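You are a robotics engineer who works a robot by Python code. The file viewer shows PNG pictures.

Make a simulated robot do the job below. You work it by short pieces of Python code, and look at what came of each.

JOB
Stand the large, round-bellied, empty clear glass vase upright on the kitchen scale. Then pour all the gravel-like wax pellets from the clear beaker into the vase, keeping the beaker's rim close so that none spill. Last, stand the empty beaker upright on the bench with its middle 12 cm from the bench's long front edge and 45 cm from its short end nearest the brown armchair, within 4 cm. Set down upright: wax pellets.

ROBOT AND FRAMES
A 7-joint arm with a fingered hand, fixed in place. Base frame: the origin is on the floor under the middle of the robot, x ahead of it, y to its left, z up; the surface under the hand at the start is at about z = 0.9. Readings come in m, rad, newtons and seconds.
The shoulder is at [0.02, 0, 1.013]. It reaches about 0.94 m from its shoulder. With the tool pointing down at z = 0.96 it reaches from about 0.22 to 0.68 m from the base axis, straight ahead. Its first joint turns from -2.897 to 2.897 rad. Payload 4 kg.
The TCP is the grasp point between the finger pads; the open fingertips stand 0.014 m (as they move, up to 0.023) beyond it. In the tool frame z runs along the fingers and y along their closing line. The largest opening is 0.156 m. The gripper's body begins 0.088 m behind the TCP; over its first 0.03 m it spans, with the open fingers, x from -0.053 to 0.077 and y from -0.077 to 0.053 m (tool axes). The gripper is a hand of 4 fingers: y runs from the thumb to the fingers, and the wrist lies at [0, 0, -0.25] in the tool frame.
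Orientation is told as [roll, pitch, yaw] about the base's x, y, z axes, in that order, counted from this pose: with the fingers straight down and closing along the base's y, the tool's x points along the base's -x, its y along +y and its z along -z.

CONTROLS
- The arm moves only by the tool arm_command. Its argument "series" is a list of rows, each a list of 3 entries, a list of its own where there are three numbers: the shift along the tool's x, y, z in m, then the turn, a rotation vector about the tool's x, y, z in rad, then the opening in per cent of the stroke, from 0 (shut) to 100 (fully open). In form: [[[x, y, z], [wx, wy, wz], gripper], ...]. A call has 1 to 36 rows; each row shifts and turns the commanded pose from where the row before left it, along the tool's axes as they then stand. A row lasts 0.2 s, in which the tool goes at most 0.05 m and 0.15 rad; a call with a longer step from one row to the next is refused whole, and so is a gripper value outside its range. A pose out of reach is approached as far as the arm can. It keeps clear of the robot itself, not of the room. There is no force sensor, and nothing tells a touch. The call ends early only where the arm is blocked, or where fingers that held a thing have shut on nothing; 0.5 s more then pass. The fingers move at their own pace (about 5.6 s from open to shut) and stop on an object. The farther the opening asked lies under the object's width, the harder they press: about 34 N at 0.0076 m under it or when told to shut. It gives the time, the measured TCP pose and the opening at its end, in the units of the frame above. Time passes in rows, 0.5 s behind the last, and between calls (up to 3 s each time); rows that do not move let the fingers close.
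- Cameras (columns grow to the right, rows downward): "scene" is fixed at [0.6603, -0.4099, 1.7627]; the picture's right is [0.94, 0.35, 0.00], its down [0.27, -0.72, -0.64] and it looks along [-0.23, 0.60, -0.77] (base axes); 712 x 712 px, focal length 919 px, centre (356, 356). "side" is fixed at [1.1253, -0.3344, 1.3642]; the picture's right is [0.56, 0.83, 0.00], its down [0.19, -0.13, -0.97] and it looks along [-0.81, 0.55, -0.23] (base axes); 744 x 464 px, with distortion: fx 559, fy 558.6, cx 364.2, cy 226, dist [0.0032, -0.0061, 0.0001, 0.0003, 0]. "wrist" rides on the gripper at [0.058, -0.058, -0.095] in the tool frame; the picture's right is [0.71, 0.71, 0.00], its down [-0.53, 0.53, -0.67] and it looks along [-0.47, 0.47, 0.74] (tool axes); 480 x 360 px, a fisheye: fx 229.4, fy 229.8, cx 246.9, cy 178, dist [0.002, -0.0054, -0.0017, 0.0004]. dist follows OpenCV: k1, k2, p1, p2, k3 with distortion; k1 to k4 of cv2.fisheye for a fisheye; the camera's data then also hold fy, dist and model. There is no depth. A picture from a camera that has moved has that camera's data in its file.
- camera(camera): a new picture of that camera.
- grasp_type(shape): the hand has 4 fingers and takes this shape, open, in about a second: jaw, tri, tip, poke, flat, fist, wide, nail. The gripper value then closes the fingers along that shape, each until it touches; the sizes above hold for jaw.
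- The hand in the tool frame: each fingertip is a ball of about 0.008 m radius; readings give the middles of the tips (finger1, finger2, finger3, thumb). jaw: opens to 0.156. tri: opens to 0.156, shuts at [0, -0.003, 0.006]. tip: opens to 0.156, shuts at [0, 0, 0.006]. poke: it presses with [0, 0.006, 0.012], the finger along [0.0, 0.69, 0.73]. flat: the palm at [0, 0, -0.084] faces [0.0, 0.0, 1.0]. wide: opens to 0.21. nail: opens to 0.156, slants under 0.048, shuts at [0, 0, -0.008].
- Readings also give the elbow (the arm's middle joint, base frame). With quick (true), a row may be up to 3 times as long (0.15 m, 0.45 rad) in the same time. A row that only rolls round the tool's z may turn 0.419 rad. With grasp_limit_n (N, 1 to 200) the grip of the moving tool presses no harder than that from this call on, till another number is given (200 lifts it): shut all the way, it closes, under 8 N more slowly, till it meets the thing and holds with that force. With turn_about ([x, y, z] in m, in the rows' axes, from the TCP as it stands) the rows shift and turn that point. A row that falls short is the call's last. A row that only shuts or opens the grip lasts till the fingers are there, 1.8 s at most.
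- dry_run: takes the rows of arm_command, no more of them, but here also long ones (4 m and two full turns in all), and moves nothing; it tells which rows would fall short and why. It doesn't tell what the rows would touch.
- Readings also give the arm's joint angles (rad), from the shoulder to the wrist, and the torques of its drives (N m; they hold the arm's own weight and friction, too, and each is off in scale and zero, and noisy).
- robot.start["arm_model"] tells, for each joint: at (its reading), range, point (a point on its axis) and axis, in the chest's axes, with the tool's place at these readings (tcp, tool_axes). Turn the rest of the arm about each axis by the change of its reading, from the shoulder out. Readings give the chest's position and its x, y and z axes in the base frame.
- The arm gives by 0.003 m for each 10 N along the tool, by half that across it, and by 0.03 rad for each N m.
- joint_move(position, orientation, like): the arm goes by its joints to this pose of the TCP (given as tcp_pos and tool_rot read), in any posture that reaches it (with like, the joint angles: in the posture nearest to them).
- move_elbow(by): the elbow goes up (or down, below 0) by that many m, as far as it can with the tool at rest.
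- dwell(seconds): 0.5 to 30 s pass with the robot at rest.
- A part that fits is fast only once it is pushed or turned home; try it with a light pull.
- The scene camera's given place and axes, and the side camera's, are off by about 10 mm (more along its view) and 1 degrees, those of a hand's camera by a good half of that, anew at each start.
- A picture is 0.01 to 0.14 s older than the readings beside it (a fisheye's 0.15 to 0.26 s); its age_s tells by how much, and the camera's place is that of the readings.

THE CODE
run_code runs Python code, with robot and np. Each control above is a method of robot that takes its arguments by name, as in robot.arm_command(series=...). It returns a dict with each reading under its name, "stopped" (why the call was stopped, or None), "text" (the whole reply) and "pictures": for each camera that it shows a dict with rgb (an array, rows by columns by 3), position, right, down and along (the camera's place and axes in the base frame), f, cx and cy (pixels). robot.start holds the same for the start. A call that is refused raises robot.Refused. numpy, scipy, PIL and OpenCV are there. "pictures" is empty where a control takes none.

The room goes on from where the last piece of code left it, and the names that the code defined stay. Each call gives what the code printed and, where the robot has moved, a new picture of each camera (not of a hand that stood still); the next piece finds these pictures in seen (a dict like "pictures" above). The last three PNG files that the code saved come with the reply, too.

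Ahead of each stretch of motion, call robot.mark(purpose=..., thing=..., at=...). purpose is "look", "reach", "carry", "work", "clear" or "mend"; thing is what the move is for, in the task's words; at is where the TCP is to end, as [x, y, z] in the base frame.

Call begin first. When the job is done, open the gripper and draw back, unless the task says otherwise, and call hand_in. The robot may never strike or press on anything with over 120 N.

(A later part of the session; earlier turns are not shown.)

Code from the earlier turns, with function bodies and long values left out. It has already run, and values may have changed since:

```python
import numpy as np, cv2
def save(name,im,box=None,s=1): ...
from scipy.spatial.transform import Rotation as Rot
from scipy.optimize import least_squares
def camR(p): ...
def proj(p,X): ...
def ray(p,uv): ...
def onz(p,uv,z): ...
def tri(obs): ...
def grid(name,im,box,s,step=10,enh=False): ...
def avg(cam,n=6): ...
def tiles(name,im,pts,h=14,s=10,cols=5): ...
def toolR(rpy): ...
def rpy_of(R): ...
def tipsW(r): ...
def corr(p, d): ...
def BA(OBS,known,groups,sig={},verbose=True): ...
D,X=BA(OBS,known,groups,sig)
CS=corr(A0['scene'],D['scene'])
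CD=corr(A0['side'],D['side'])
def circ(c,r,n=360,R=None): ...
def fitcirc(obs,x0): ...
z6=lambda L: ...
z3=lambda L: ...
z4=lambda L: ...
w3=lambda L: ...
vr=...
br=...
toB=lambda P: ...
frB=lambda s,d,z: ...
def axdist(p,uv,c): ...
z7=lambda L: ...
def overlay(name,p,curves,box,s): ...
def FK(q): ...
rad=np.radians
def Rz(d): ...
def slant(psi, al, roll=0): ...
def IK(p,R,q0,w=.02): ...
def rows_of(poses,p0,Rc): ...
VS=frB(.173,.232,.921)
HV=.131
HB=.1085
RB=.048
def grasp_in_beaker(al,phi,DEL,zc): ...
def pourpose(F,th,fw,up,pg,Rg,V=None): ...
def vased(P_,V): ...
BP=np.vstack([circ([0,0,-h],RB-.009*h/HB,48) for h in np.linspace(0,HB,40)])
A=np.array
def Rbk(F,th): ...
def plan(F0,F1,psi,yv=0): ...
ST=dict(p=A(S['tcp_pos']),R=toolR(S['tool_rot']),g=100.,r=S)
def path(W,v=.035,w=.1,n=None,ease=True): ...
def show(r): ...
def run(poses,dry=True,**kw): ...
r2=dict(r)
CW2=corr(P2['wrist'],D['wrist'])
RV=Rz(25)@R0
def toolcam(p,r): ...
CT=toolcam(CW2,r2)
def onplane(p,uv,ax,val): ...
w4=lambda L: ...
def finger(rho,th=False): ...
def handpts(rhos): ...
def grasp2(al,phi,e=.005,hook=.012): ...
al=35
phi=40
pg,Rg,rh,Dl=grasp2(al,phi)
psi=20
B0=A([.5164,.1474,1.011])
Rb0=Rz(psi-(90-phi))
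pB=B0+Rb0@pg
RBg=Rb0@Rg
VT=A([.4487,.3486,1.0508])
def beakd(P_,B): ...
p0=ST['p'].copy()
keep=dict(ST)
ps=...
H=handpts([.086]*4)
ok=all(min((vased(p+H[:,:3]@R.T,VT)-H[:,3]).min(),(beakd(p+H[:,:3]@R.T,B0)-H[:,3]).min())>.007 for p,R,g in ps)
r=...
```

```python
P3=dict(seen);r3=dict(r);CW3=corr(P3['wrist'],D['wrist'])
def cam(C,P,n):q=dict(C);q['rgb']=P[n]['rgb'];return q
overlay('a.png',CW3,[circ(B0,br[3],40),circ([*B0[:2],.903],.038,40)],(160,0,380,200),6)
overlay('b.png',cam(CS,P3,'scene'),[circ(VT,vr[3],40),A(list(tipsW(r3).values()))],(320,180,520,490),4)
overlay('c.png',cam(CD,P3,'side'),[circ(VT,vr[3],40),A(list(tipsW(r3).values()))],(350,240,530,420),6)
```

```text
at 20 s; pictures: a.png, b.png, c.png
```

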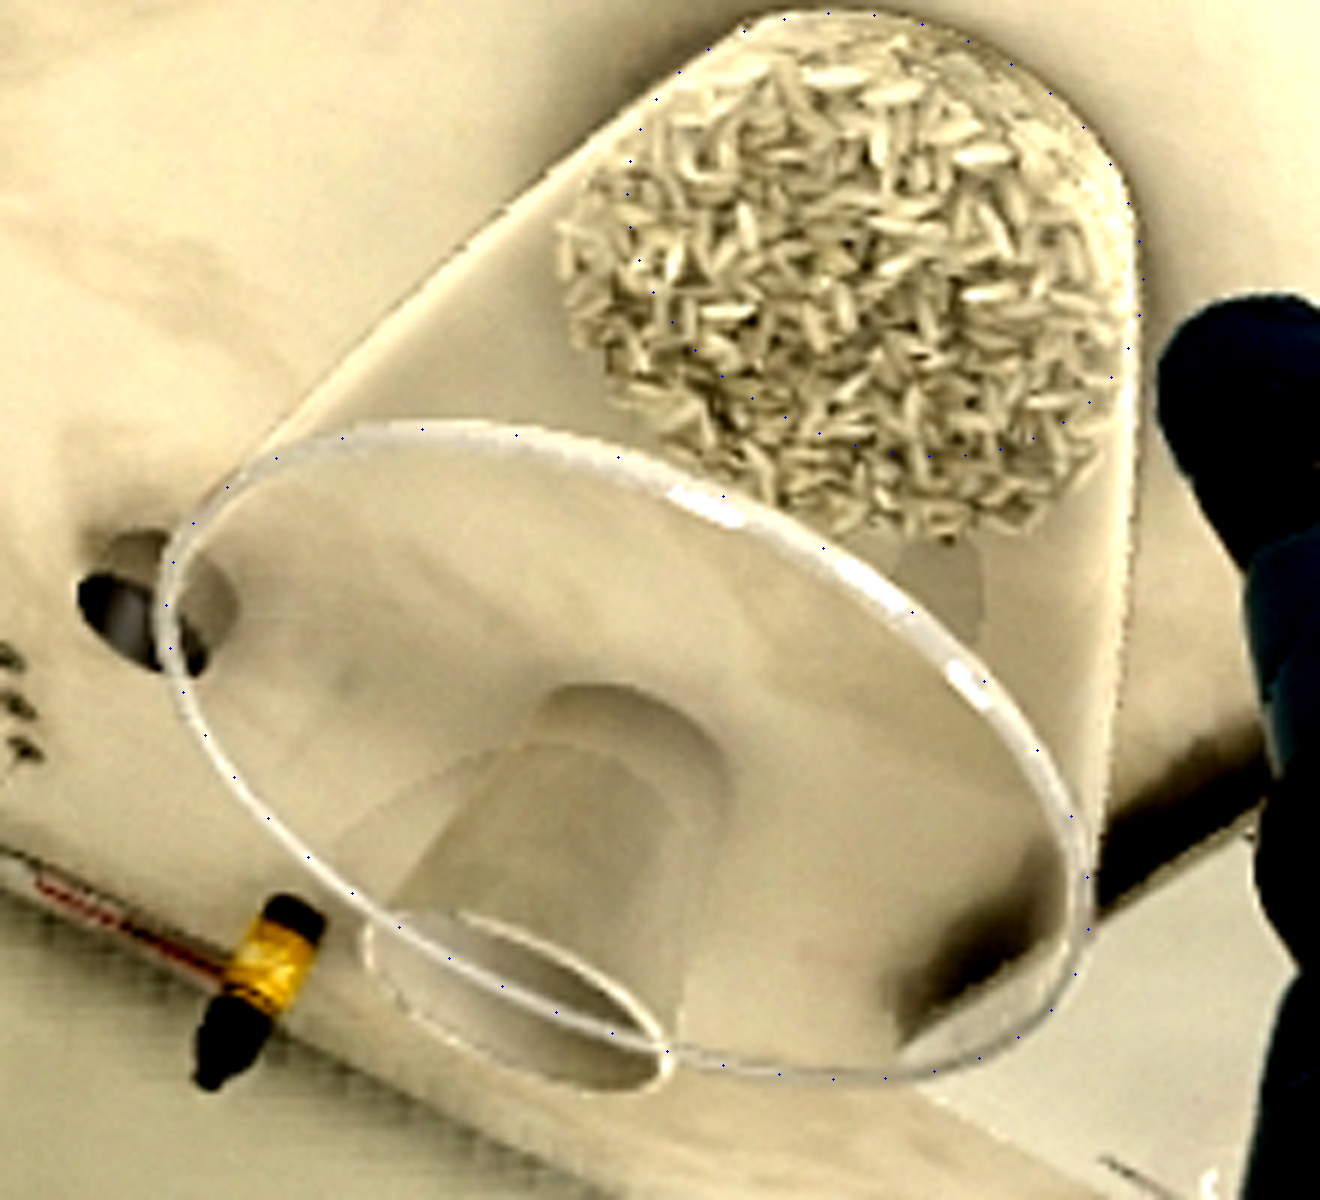

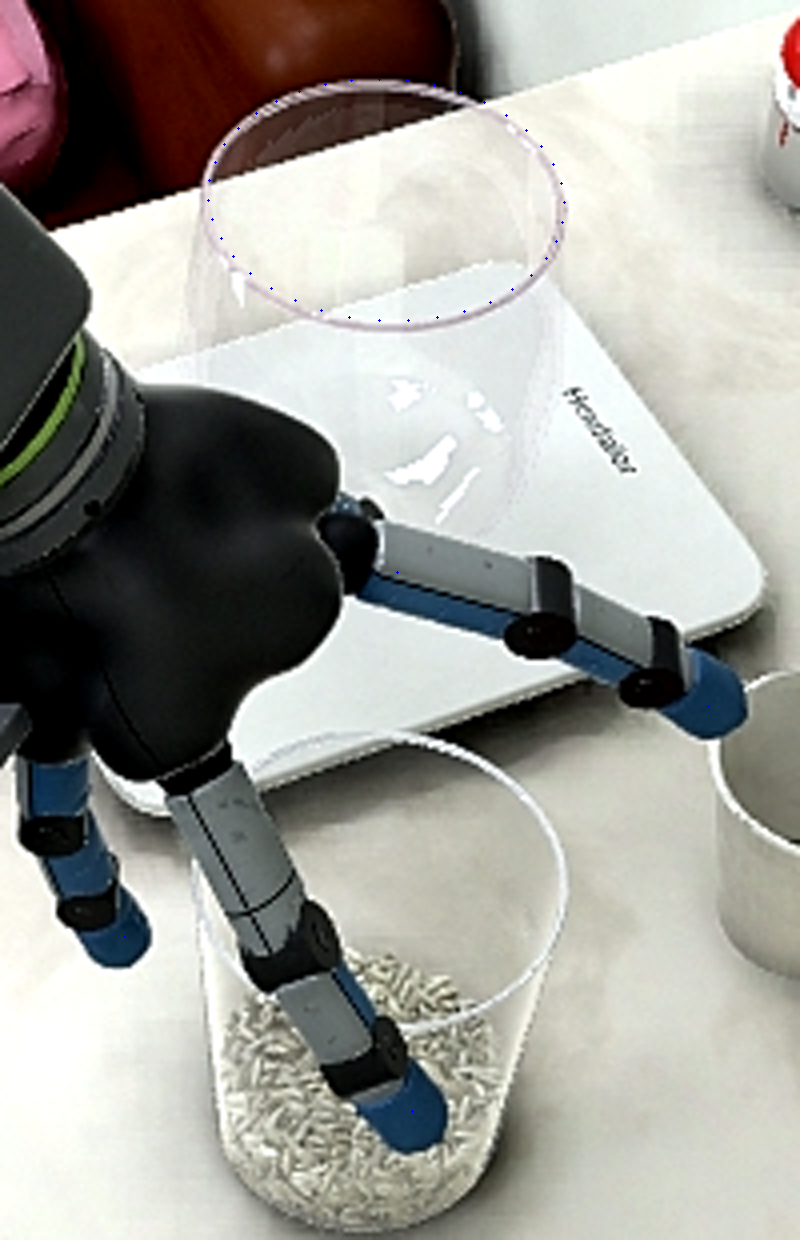

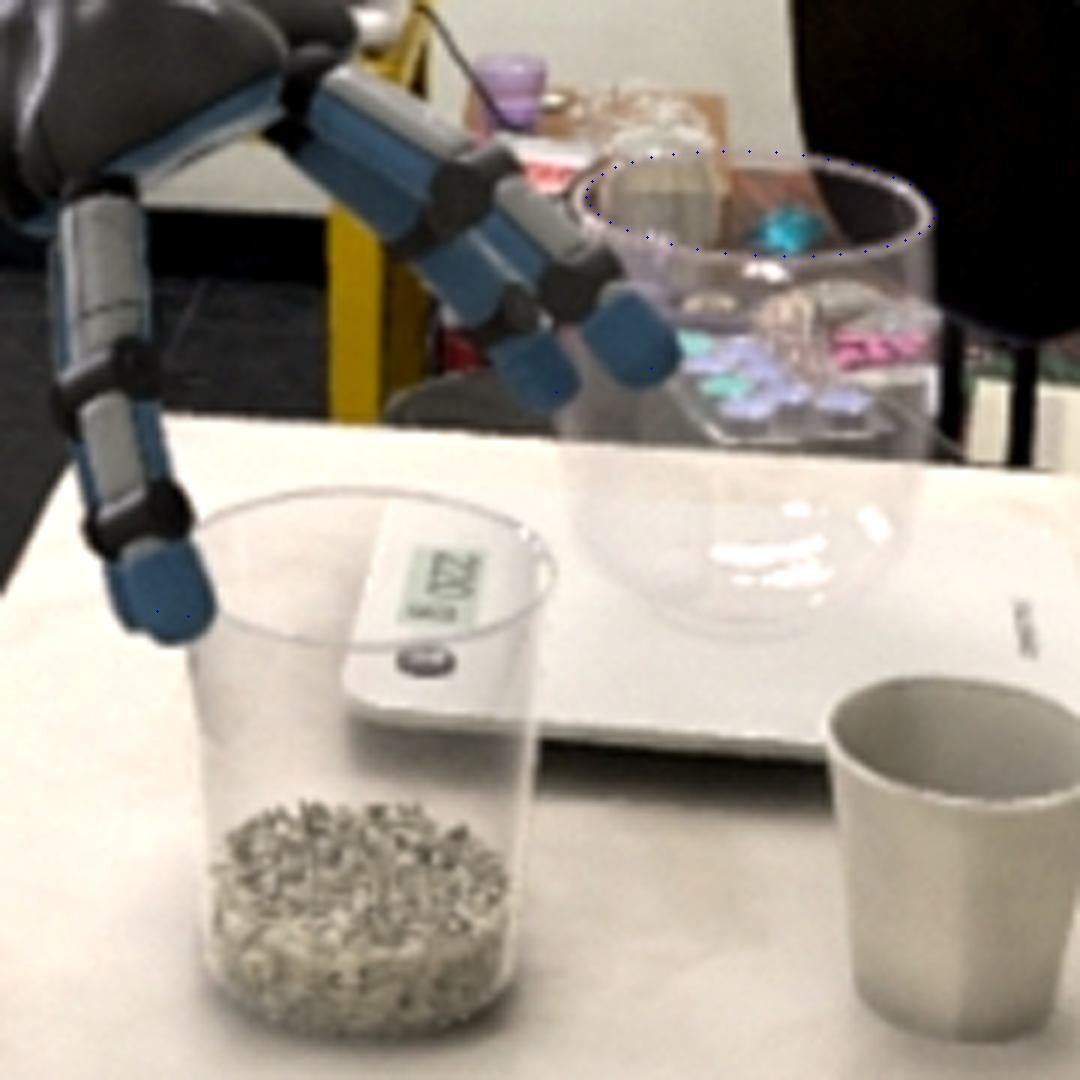

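```python
zz=lambda L,o,s:[(o[0]+u/s-.5,o[1]+v/s-.5) for u,v in L]
vt=fitcirc([(CS,zz([(204,200),(564,210),(380,82),(390,327),(262,293),(515,128),(270,108),(520,287)],(320,180),4)),(CD,zz([(578,203),(928,215),(760,257),(893,184),(655,244)],(350,240),6))],[*VT,.05])
VT=A([.4478,.3468,1.0505])
HP=handpts(rh)
def Fof(th): return np.interp(th,[60,130],[-45,-62])
def pour(th,fw=None,up=None,F=None):
    fw=np.interp(th,[60,90,110,130,140],[-.028,-.022,-.020,-.020,-.017]) if fw is None else fw
    up=np.interp(th,[60,75,90,110,120,130,140],[.026,.014,.009,.008,.011,.020,.031]) if up is None else up
    return pourpose(Fof(th) if F is None else F,th,fw,up,pg,Rg,VT)[:2]
def clear(p,R):
    Rb=R@Rg.T;ob=p-Rb@pg
    Q=p+HP[:,:3]@R.T
    return round(float((vased(Q,VT)-HP[:,3]).min()),4),round(float(vased(ob+BP@Rb.T,VT).min()),4),round(float(np.degrees(np.arccos(min(1,Rb[2,2])))))
G=45
carry=[(pB+[0,.003,.07],RBg,G),(A([.485,.225,1.15]),Rbk(-32,12)@Rg,G),(A([.425,.345,1.16]),Rbk(-40,42)@Rg,G),(*pour(65),G)]
L=[(pB,RBg,92)]+carry+[(*pour(t),G) for t in range(75,146,10)]
for p,R,g in L:print(p.round(3),clear(p,R),(p-.25*R[:,2]).round(3))
print(robot.dry_run(series=rows_of(L,ST['p'],ST['R']))['text'])
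```

```text
[0.4484 0.346  1.0509 0.0508] [ 0.1 -0.5 -0.4  0.2 -0.2  0.1  0.2  0.3 -0.3  0.3  0.1  0.6 -0.1]
[0.518 0.148 0.971] (0.0757, 0.1071, 0) [0.383 0.099 1.176]
[0.518 0.151 1.041] (0.0799, 0.1101, 0) [0.383 0.102 1.246]
[0.485 0.225 1.15 ] (0.0956, 0.046, 12) [0.386 0.157 1.369]
[0.425 0.345 1.16 ] (0.0688, 0.0335, 42) [0.407 0.217 1.374]
[0.391 0.408 1.098] (0.0151, 0.0115, 65) [0.413 0.226 1.268]
[0.399 0.404 1.1  ] (0.0117, 0.0082, 75) [0.431 0.201 1.242]
[0.407 0.4   1.105] (0.0108, 0.0095, 85) [0.444 0.178 1.214]
[0.415 0.393 1.11 ] (0.0098, 0.0126, 95) [0.453 0.158 1.184]
[0.423 0.386 1.114] (0.0082, 0.0169, 105) [0.456 0.141 1.15 ]
[0.43  0.378 1.119] (0.0072, 0.0224, 115) [0.454 0.129 1.116]
[0.436 0.37  1.127] (0.0086, 0.0287, 125) [0.448 0.124 1.085]
[0.443 0.359 1.137] (0.0098, 0.0367, 135) [0.444 0.122 1.058]
[0.448 0.349 1.141] (0.004, 0.0408, 145) [0.442 0.127 1.026]
every row is in reach
fingertips at the last pose, as now bent (base frame): [[0.404, 0.323, 1.211], [0.522, 0.334, 1.182], [0.491, 0.389, 1.078], [0.374, 0.377, 1.106]]
at 20 s; pictures: scene, wrist, side
```

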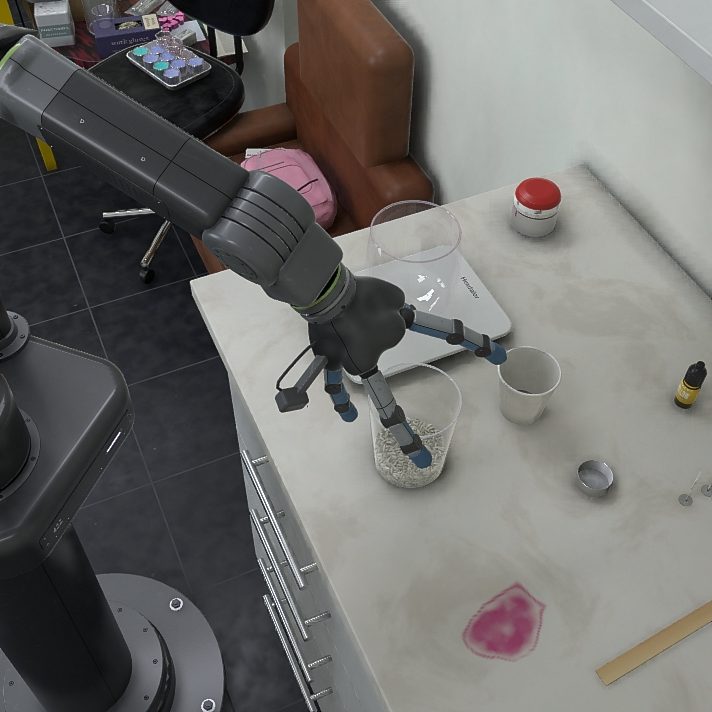

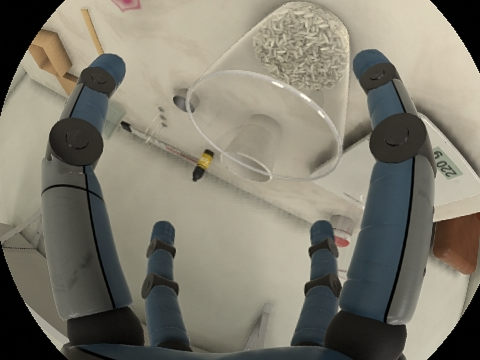

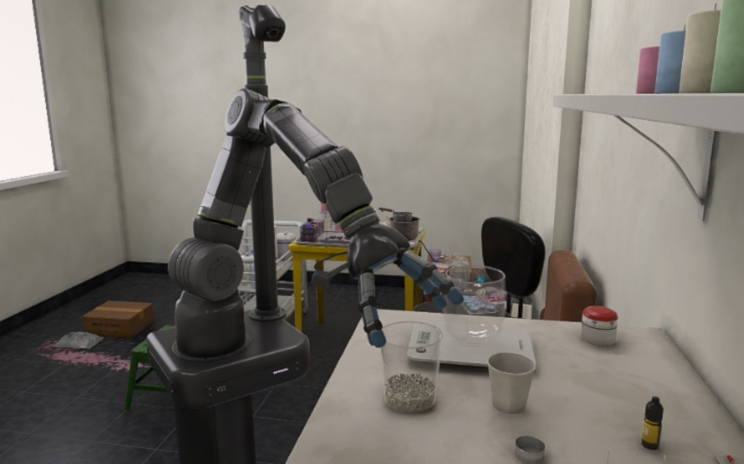

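```python
VT=A([.4484,.3463,1.0508])
off=A([.001,-.0013,.001])
ps=path([(pB+off,RBg,92)],v=.018)
ps+=[(pB+off,RBg,45)]*2
r=run(ps,grasp_limit_n=15)
```

```text
stopped None
time 23.5
tcp_pos [0.5183, 0.1478, 0.9726]
tool_rot [0.006, -0.609, 0.34]
gripper_width 0.0887
fingertips [[0.0588, -0.0011, 0.0071], [-0.0012, 0.0465, 0.0057], [-0.0546, 0.0005, 0.006], [0.0005, -0.0506, 0.0059]]
joint angles [1.475, -0.342, 1.583, 2.091, -2.29, -0.567, 0.817]
joint torques [0.48, 3.8, -3.04, -8.06, 0.24, 0.28, 0.13]
elbow [0.0485, 0.1116, 1.3221]
9 rows; err [-0.0006  0.0012  0.0004] [ 0.004   0.0034 -0.0056]
at 24 s; pictures: scene, wrist, side
```

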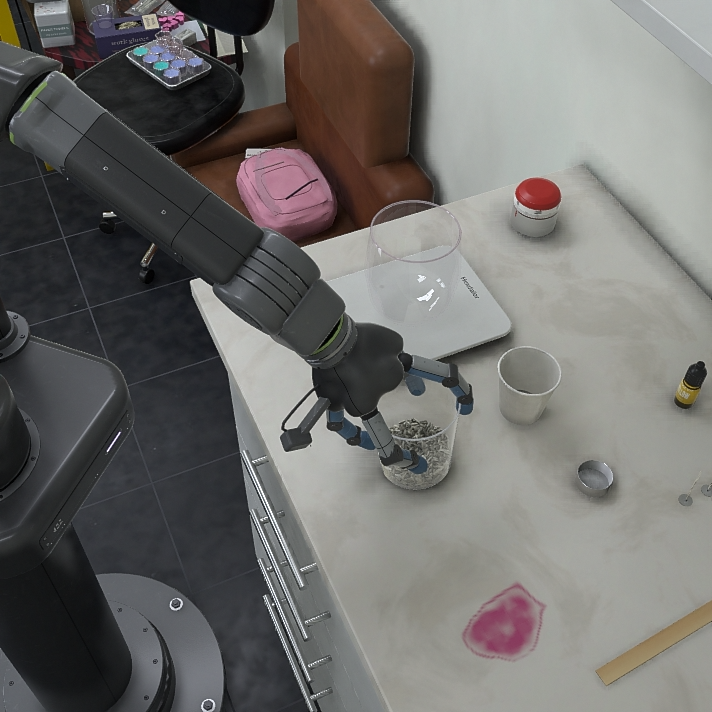

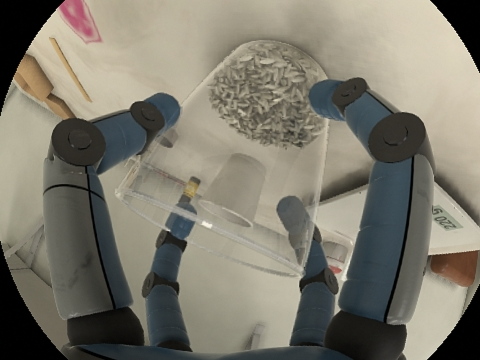

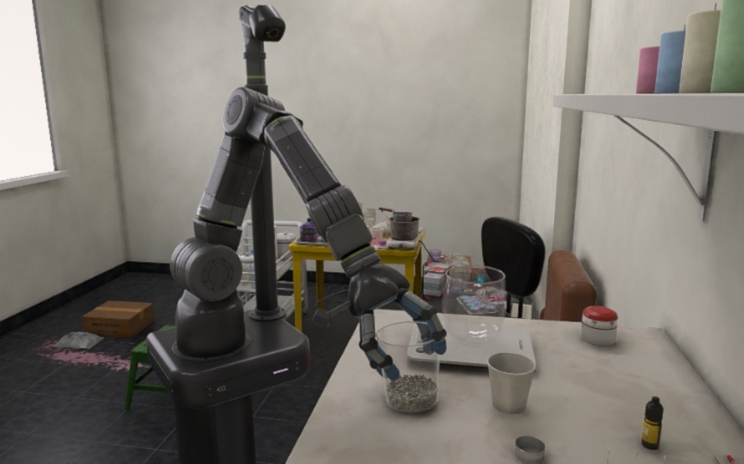

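```python
P4=dict(seen);r4=dict(r);CW4=corr(P4['wrist'],D['wrist'])
cur=[circ(B0,br[3],40),circ([*B0[:2],.903],.038,40),A(list(tipsW(r4).values()))]
overlay('a.png',CW4,cur,(90,20,370,300),5)
overlay('b.png',cam(CS,P4,'scene'),cur,(320,340,490,500),7)
overlay('c.png',cam(CD,P4,'side'),cur,(350,290,470,420),9)
```

```text
at 24 s; pictures: a.png, b.png, c.png
```

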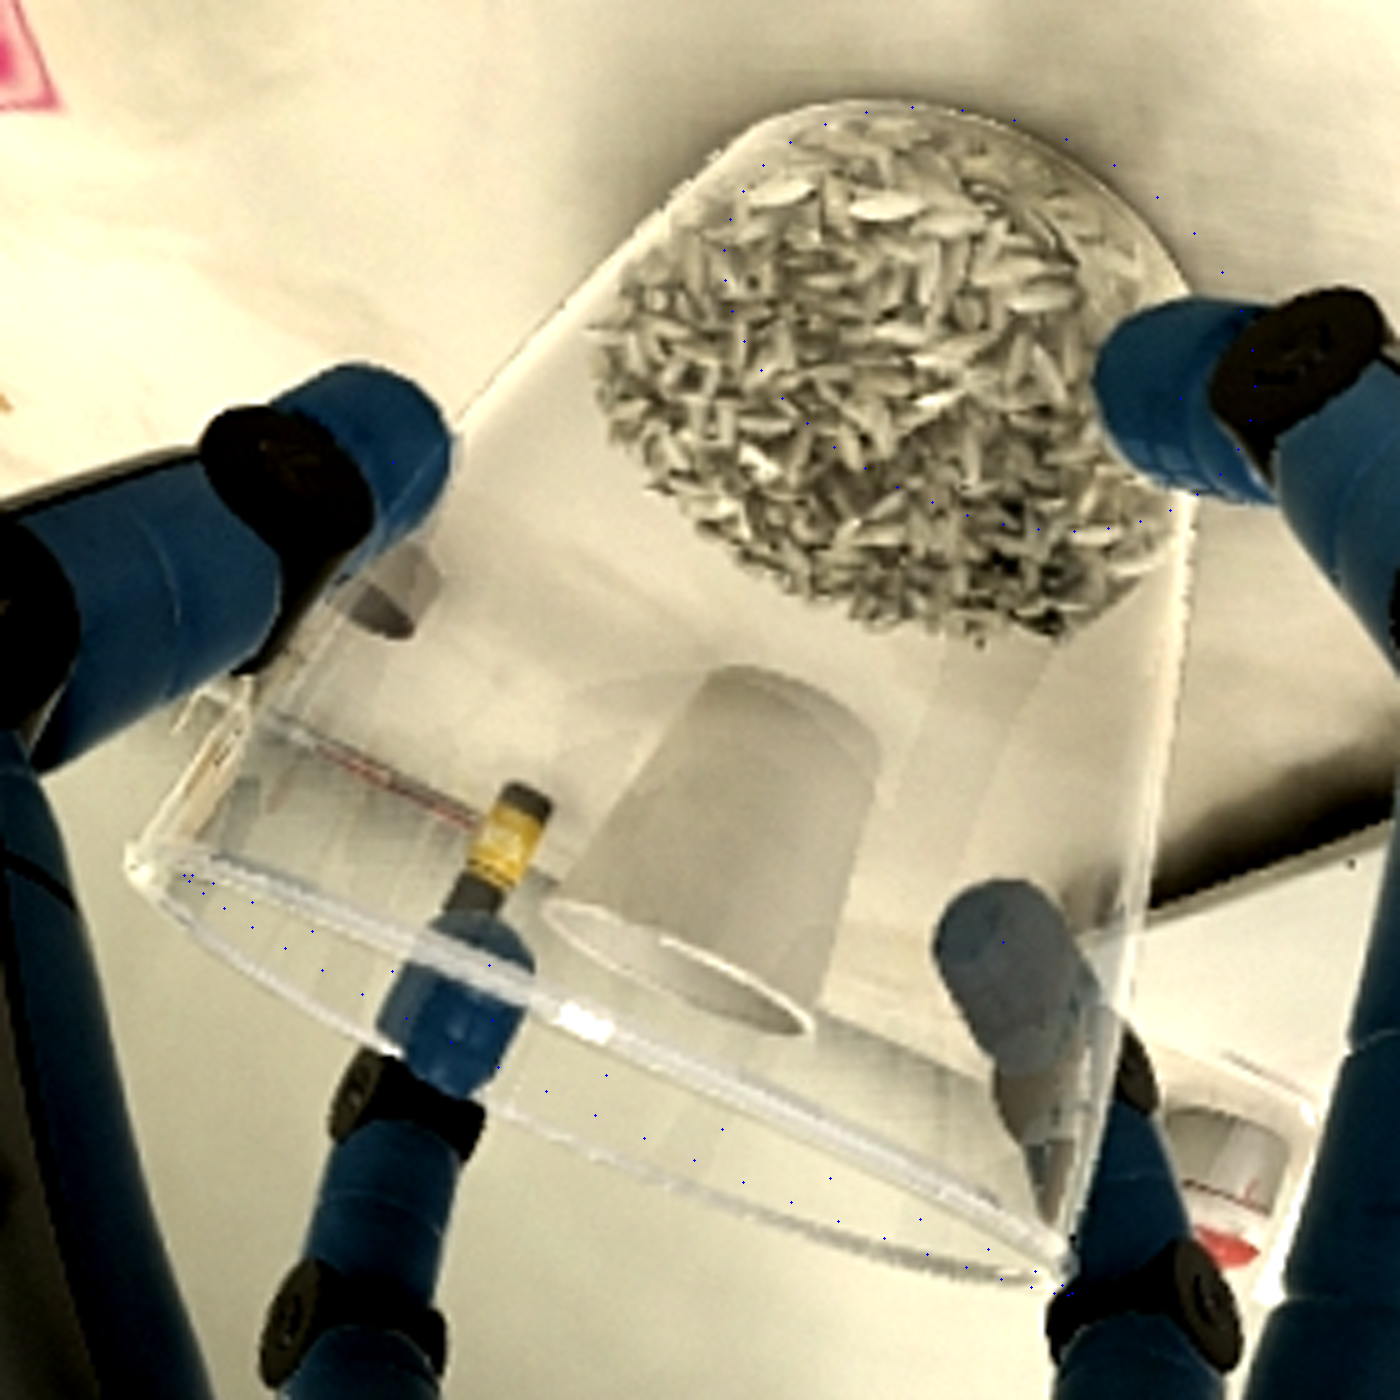

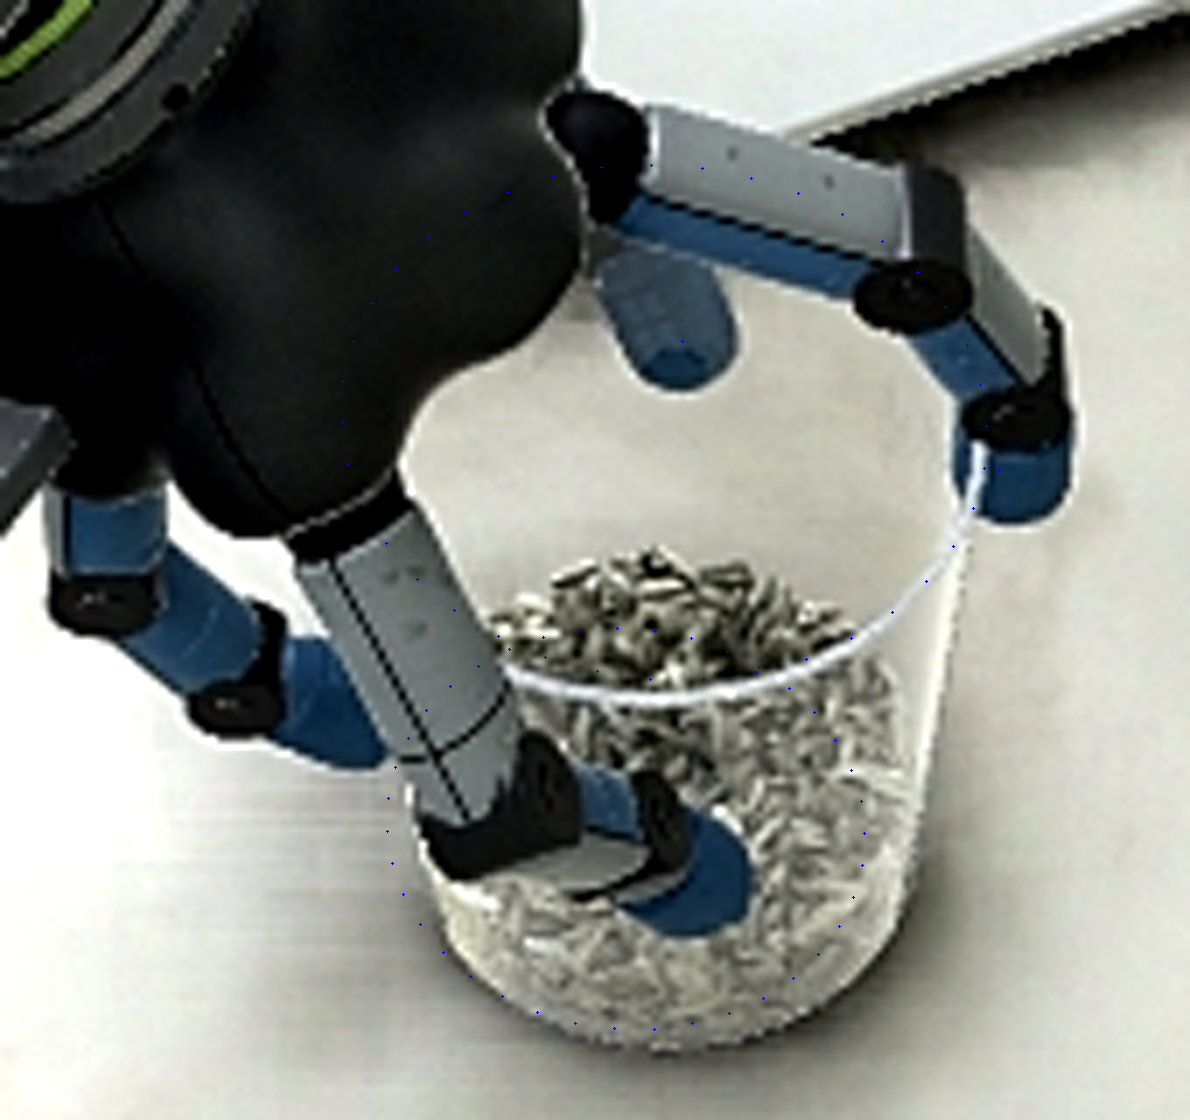

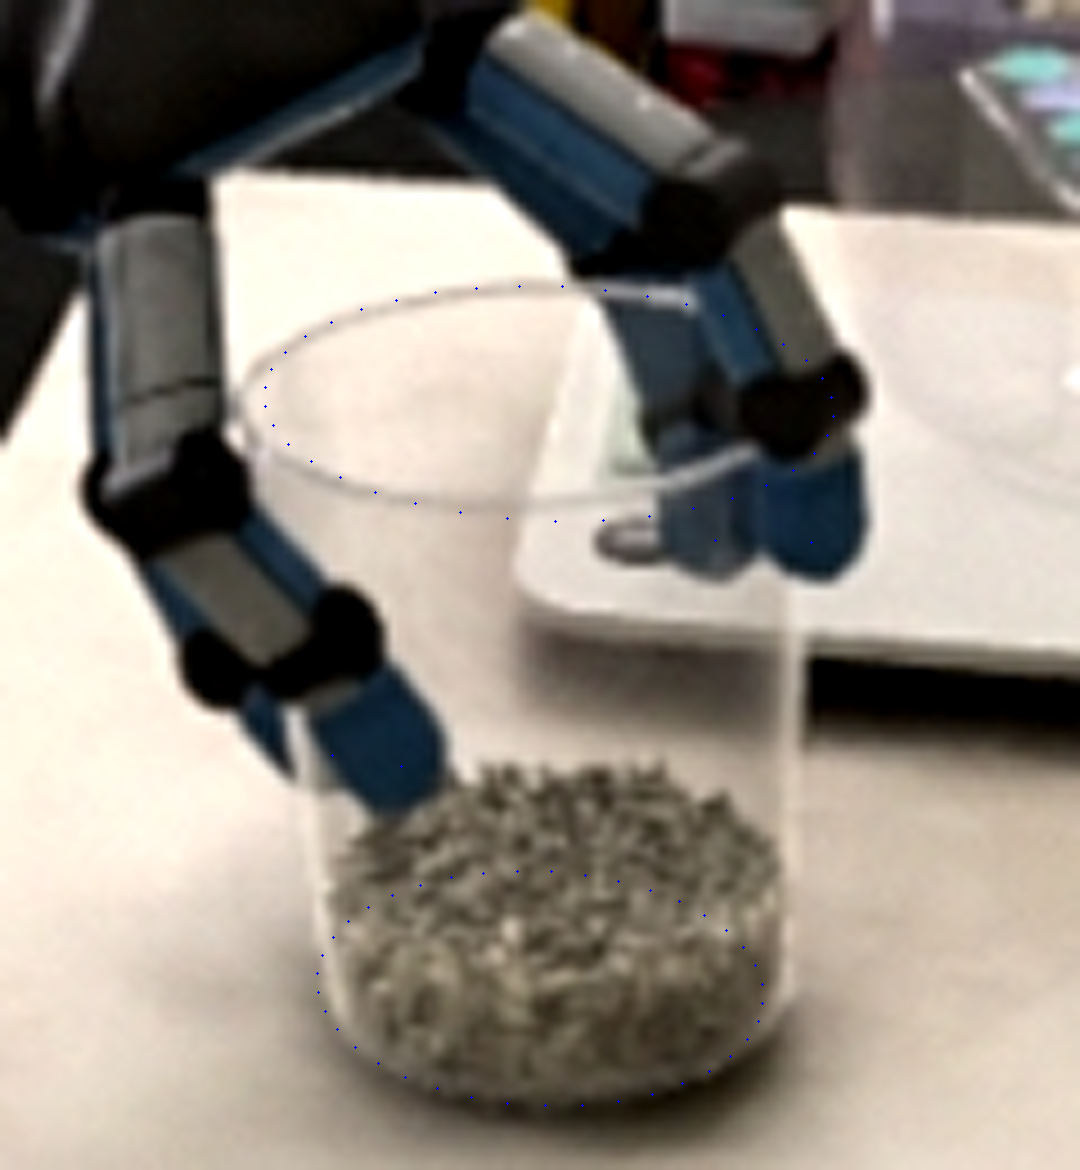

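```python
def sdist(uv,q):
    return np.min(np.linalg.norm(uv-q,axis=1))*(1 if cv2.pointPolygonTest(uv.astype(np.float32),(float(q[0]),float(q[1])),False)>0 else -1)
def fitbeaker(rim,base,o0,Rb_):
    def pose(x): return x[:3],Rb_@Rot.from_rotvec([x[3],x[4],0]).as_matrix()
    def res(x):
        o,R=pose(x);r=[]
        for obs,C in((rim,circ(o,.0471,720,R)),(base,circ(o-R[:,2]*.108,.038,720,R))):
            for p,pts in obs:
                uv=proj(p,C).astype(np.float32);w=.3 if p.get('model')=='fisheye' else 1
                r+=[w*cv2.pointPolygonTest(uv,(float(q[0]),float(q[1])),True) for q in pts]
        return A(r)
    def jac(x):
        h=A([2e-4]*3+[3e-3]*2);return A([(res(x+np.eye(5)[i]*h[i])-res(x-np.eye(5)[i]*h[i]))/2/h[i] for i in range(5)]).T
    s=least_squares(res,np.r_[o0,0,0],jac=jac,x_scale=[.01]*3+[.1]*2);print(s.fun.round(1));return pose(s.x)
wrim=zz([(130,862),(330,915),(585,1020),(850,1140),(1065,1275),(900,1245),(660,1182),(300,1008)],(90,20),5)
wbase=zz([(800,113),(890,100),(1000,122),(1100,185)],(90,20),5)
o4,Rb4=fitbeaker([(CW4,wrim),(CS,zz([(520,680),(660,700),(830,657),(940,565),(980,450)],(320,340),7)),(CD,zz([(240,410),(330,325),(530,285),(690,297),(350,488),(520,503),(740,455)],(350,290),9))],
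 [(CW4,wbase),(CS,zz([(670,1047),(520,1002),(830,1003)],(320,340),7)),(CD,zz([(560,1105),(420,1078),(720,1073)],(350,290),9))],B0,Rz(20)@Rot.from_euler('y',-4,degrees=True).as_matrix())
print(o4,Rb4[:,2],np.degrees(np.arccos(Rb4[2,2])),circ(o4-Rb4[:,2]*.108,.038,72,Rb4)[:,2].min())
R4=toolR(r4['tool_rot']);oT=R4.T@(o4-A(r4['tcp_pos']));aT=R4.T@Rb4[:,2];print(oT,aT,np.degrees(np.arccos(-aT[2])))
robot.mark(purpose='carry',thing='clear beaker with wax pellets',at=[float(x) for x in pour(65)[0]])
r=run(path([(pB+[0,.002,.045],RBg,45)],v=.018),grasp_limit_n=15)
```

```text
[-0.1 -0.3 -0.5 -0.4 -0.1  1.   0.1  0.1  0.   0.1 -0.1 -0.6 -0.4  0.2
 -0.4 -0.8 -0.9  0.3  0.3  0.3 -0.4 -0.7 -0.8 -0.6  0.1  0.2 -0.7  0.6
  1.2  0.1]
[0.51610453 0.1421548  1.01299665] [-0.07841538 -0.03150257  0.99642291] 4.847659421553263 0.9021719293169842
[-0.01986697 -0.00437742 -0.03542202] [-0.50074827  0.00164487 -0.8655914 ] 30.049696124285454
stopped None
time 25.1
tcp_pos [0.5178, 0.1517, 1.0152]
tool_rot [0.006, -0.612, 0.342]
gripper_width 0.0872
fingertips [[0.0565, -0.0032, 0.0059], [0.0008, 0.0455, 0.0065], [-0.052, -0.0012, 0.0055], [0.0005, -0.0515, 0.0057]]
joint angles [1.34, -0.387, 1.408, 2.028, -2.327, -0.686, 0.881]
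joint torques [0.88, 3.5, -4.48, -9.61, 0.28, 0.46, 0.03]
elbow [0.0286, 0.1233, 1.3167]
6 rows; err [-0.0001  0.0018 -0.001 ] [ 0.005   0.0006 -0.0036]
at 25 s; pictures: scene, wrist, side
```

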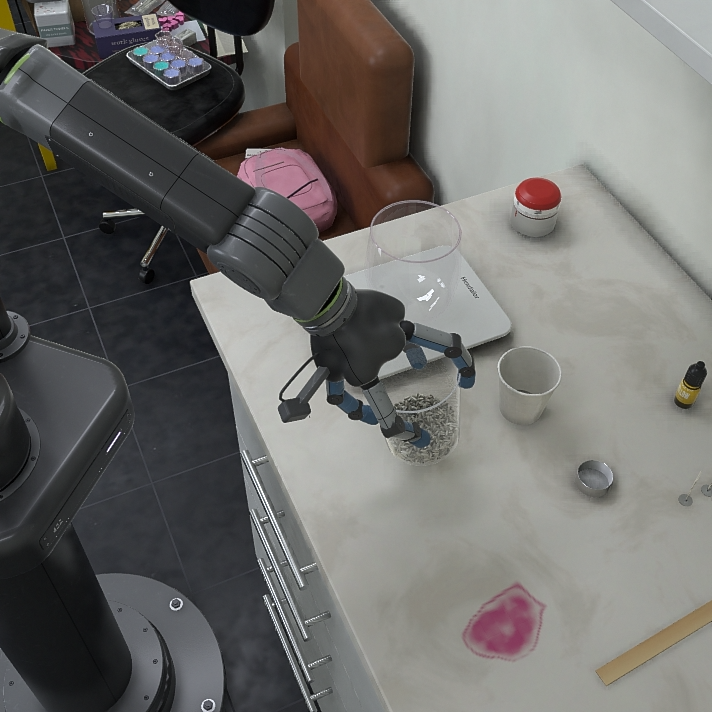

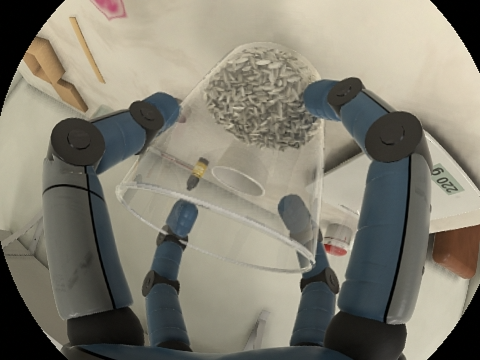

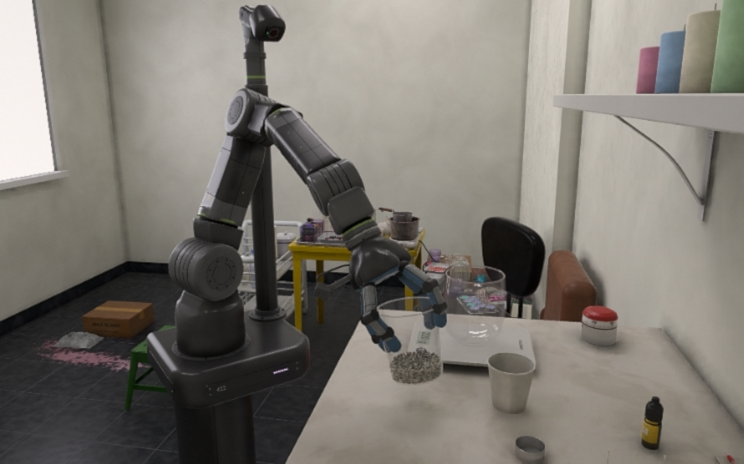

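```python
P5=dict(seen);r5=dict(r);CW5=corr(P5['wrist'],D['wrist'])
def frame(a):
    x=np.cross([0,1,0],a);x/=np.linalg.norm(x);return np.c_[x,np.cross(a,x),a]
def bk(r):
    R=toolR(r['tool_rot']);return A(r['tcp_pos'])+R@oT,R@frame(aT)
def bcur(r):
    o,R=bk(r);return [circ(o,.0471,40,R),circ(o-.108*R[:,2],.038,40,R),A(list(tipsW(r).values()))]
cur=bcur(r5)
overlay('a.png',CW5,cur,(90,20,370,300),5)
overlay('b.png',cam(CS,P5,'scene'),cur,(320,320,490,480),7)
overlay('c.png',cam(CD,P5,'side'),cur,(350,270,470,400),9)
```

```text
at 25 s; pictures: a.png, b.png, c.png
```

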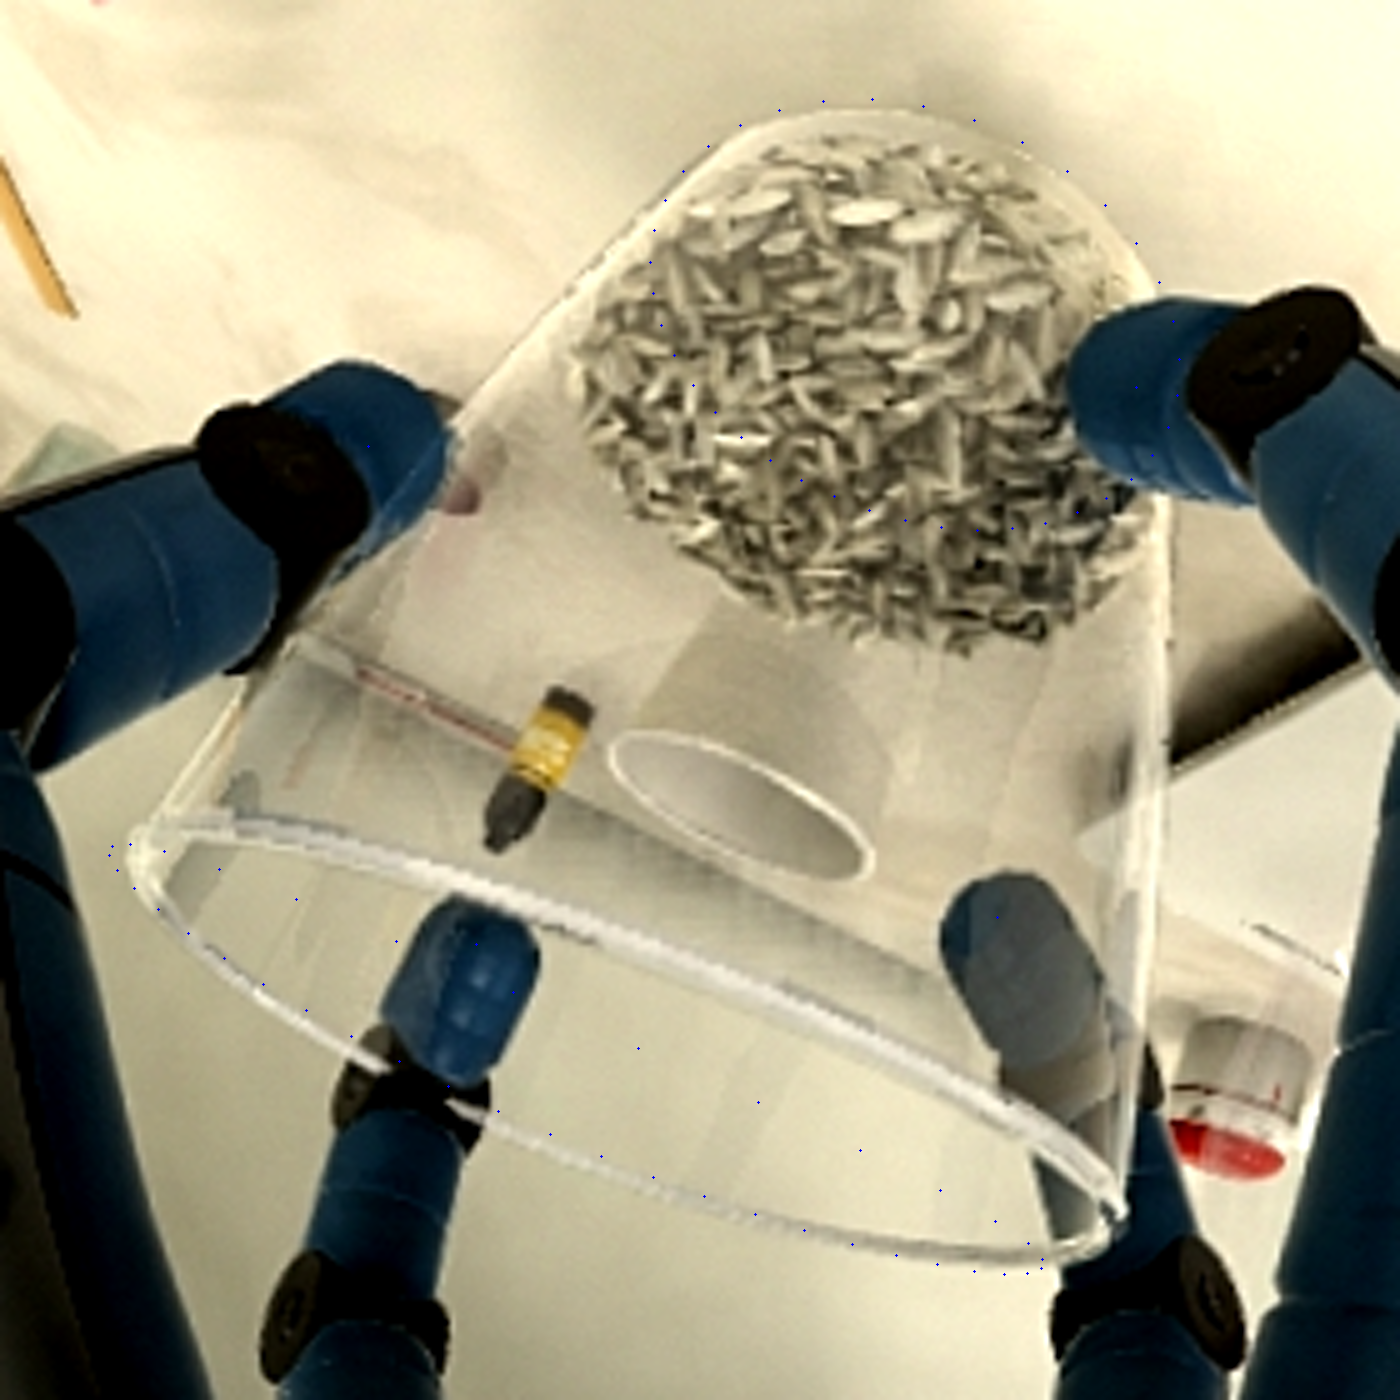

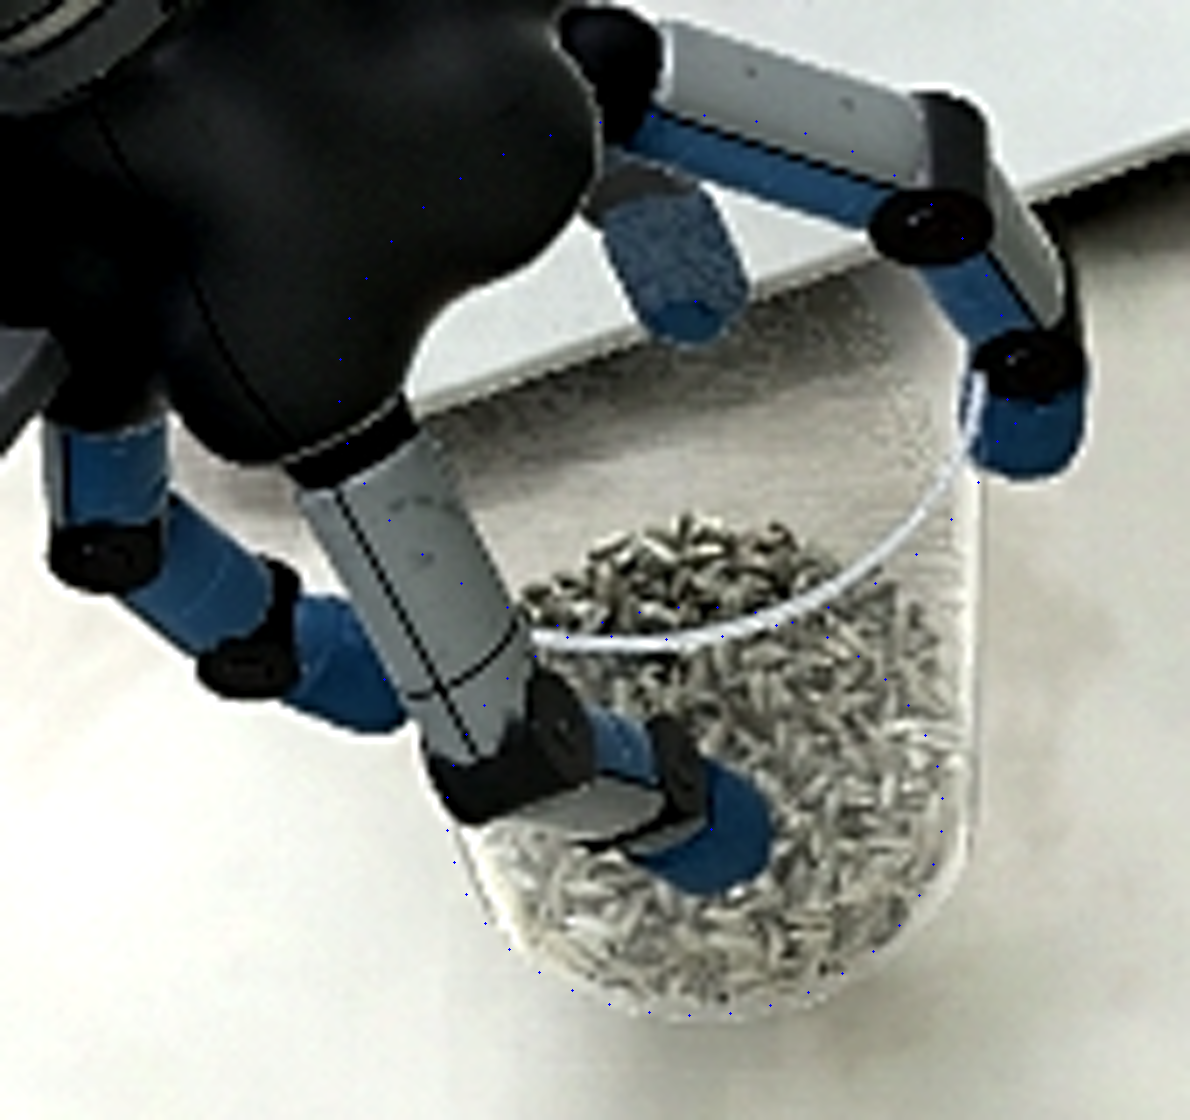

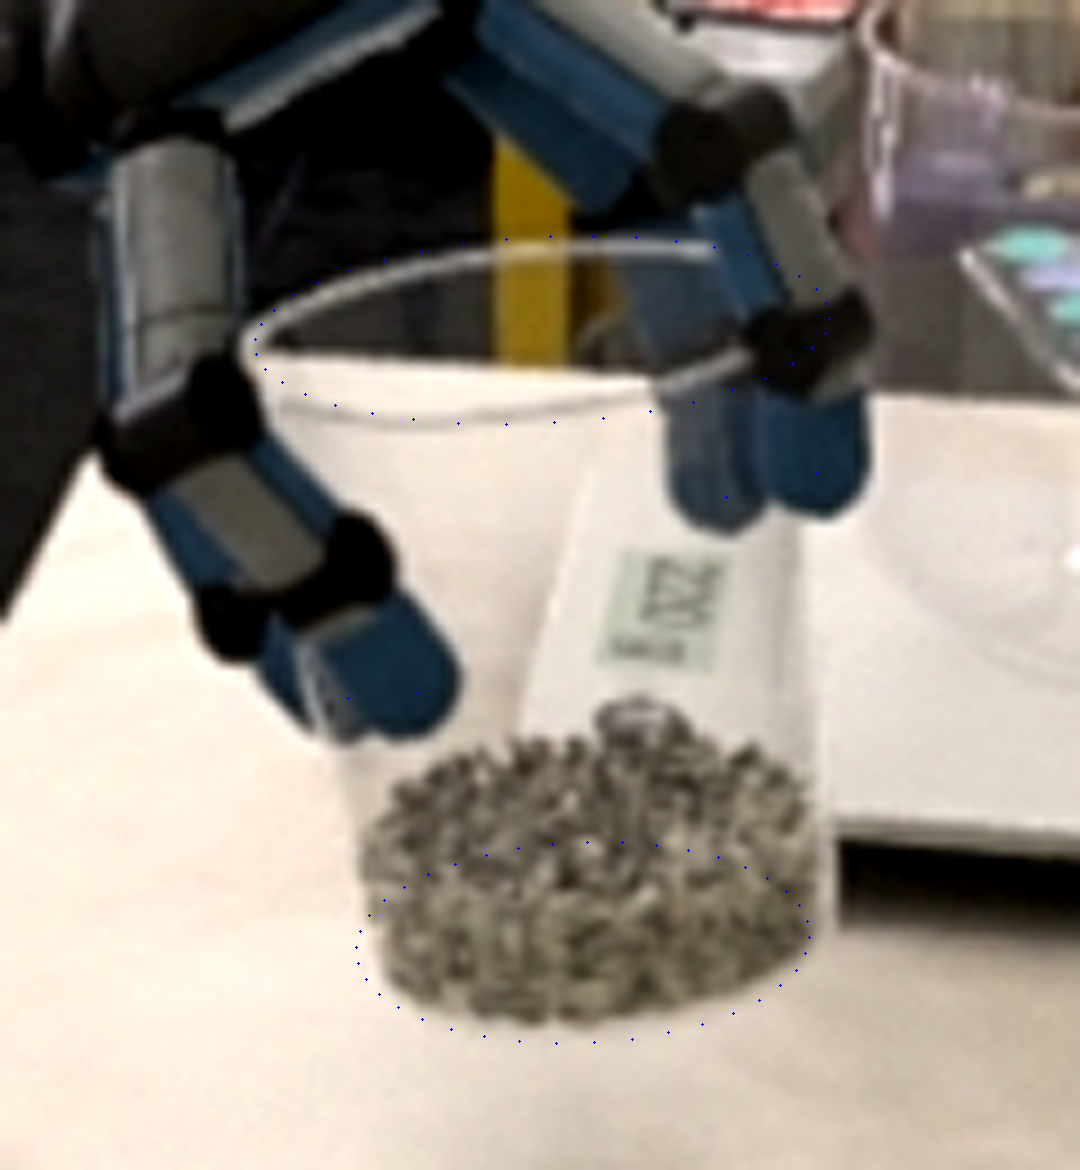

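```python
o_,R_=bk(r5)
o5,Rb5=fitbeaker([(CW5,zz([(135,860),(250,828),(450,880),(700,970),(950,1080),(1115,1205),(1000,1255),(750,1212),(550,1145),(300,1025),(170,915)],(90,20),5)),(CS,zz([(540,637),(660,645),(790,610),(900,532),(977,410)],(320,320),7)),(CD,zz([(247,345),(330,290),(520,252),(700,247),(300,412),(440,424),(600,403),(730,362)],(350,270),9))],
 [(CW5,zz([(760,128),(860,110),(970,127),(1070,195)],(90,20),5)),(CS,zz([(700,1022),(560,975),(860,975)],(320,320),7))],o_,R_)
R5=toolR(r5['tool_rot']);oT=R5.T@(o5-A(r5['tcp_pos']));aT=R5.T@Rb5[:,2];print(oT,aT,np.degrees(np.arccos(-aT[2])))
for t in r5['fingertips']:
    d=A(t)-oT;print('depth',round(-d@aT,4),'radius',round(np.linalg.norm(d-(d@aT)*aT),4))
r=robot.dwell(seconds=1.5);show(r)
w=robot.camera(camera='wrist')['pictures']['wrist']
overlay('a.png',corr(w,D['wrist']),bcur(r),(90,20,370,300),5)
```

```text
[ 0.5  0.4  0.3  0.1 -0.3 -0.8 -0.1  0.1  0.1 -0.2  0.3  0.1 -0.3 -0.2
  0.2 -0.7 -0.  -0.6 -0.1 -0.4 -0.2 -0.3  0.1  0.5  0.2  0.1 -0.2  0.3
 -0.6  0.1 -0. ]
[-0.0154442  -0.00386136 -0.03623964] [-0.43368175  0.00290666 -0.90106143] 25.702060483325987
depth 0.0692 radius 0.0466
depth 0.0454 radius 0.0496
depth 0.0217 radius 0.0511
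depth 0.0448 radius 0.0477
stopped None
time 26.6
tcp_pos [0.5169, 0.1522, 1.0167]
tool_rot [0.006, -0.612, 0.342]
gripper_width 0.0874
fingertips [[0.0561, -0.0023, 0.0058], [0.0008, 0.0455, 0.0065], [-0.052, -0.0012, 0.0055], [0.0005, -0.0515, 0.0057]]
joint angles [1.34, -0.387, 1.407, 2.026, -2.327, -0.688, 0.881]
joint torques [0.07, 3.69, -4.74, -9.29, 0.29, 0.52, 0.05]
elbow [0.0286, 0.1233, 1.3167]
at 27 s; pictures: scene, wrist, side, a.png
```

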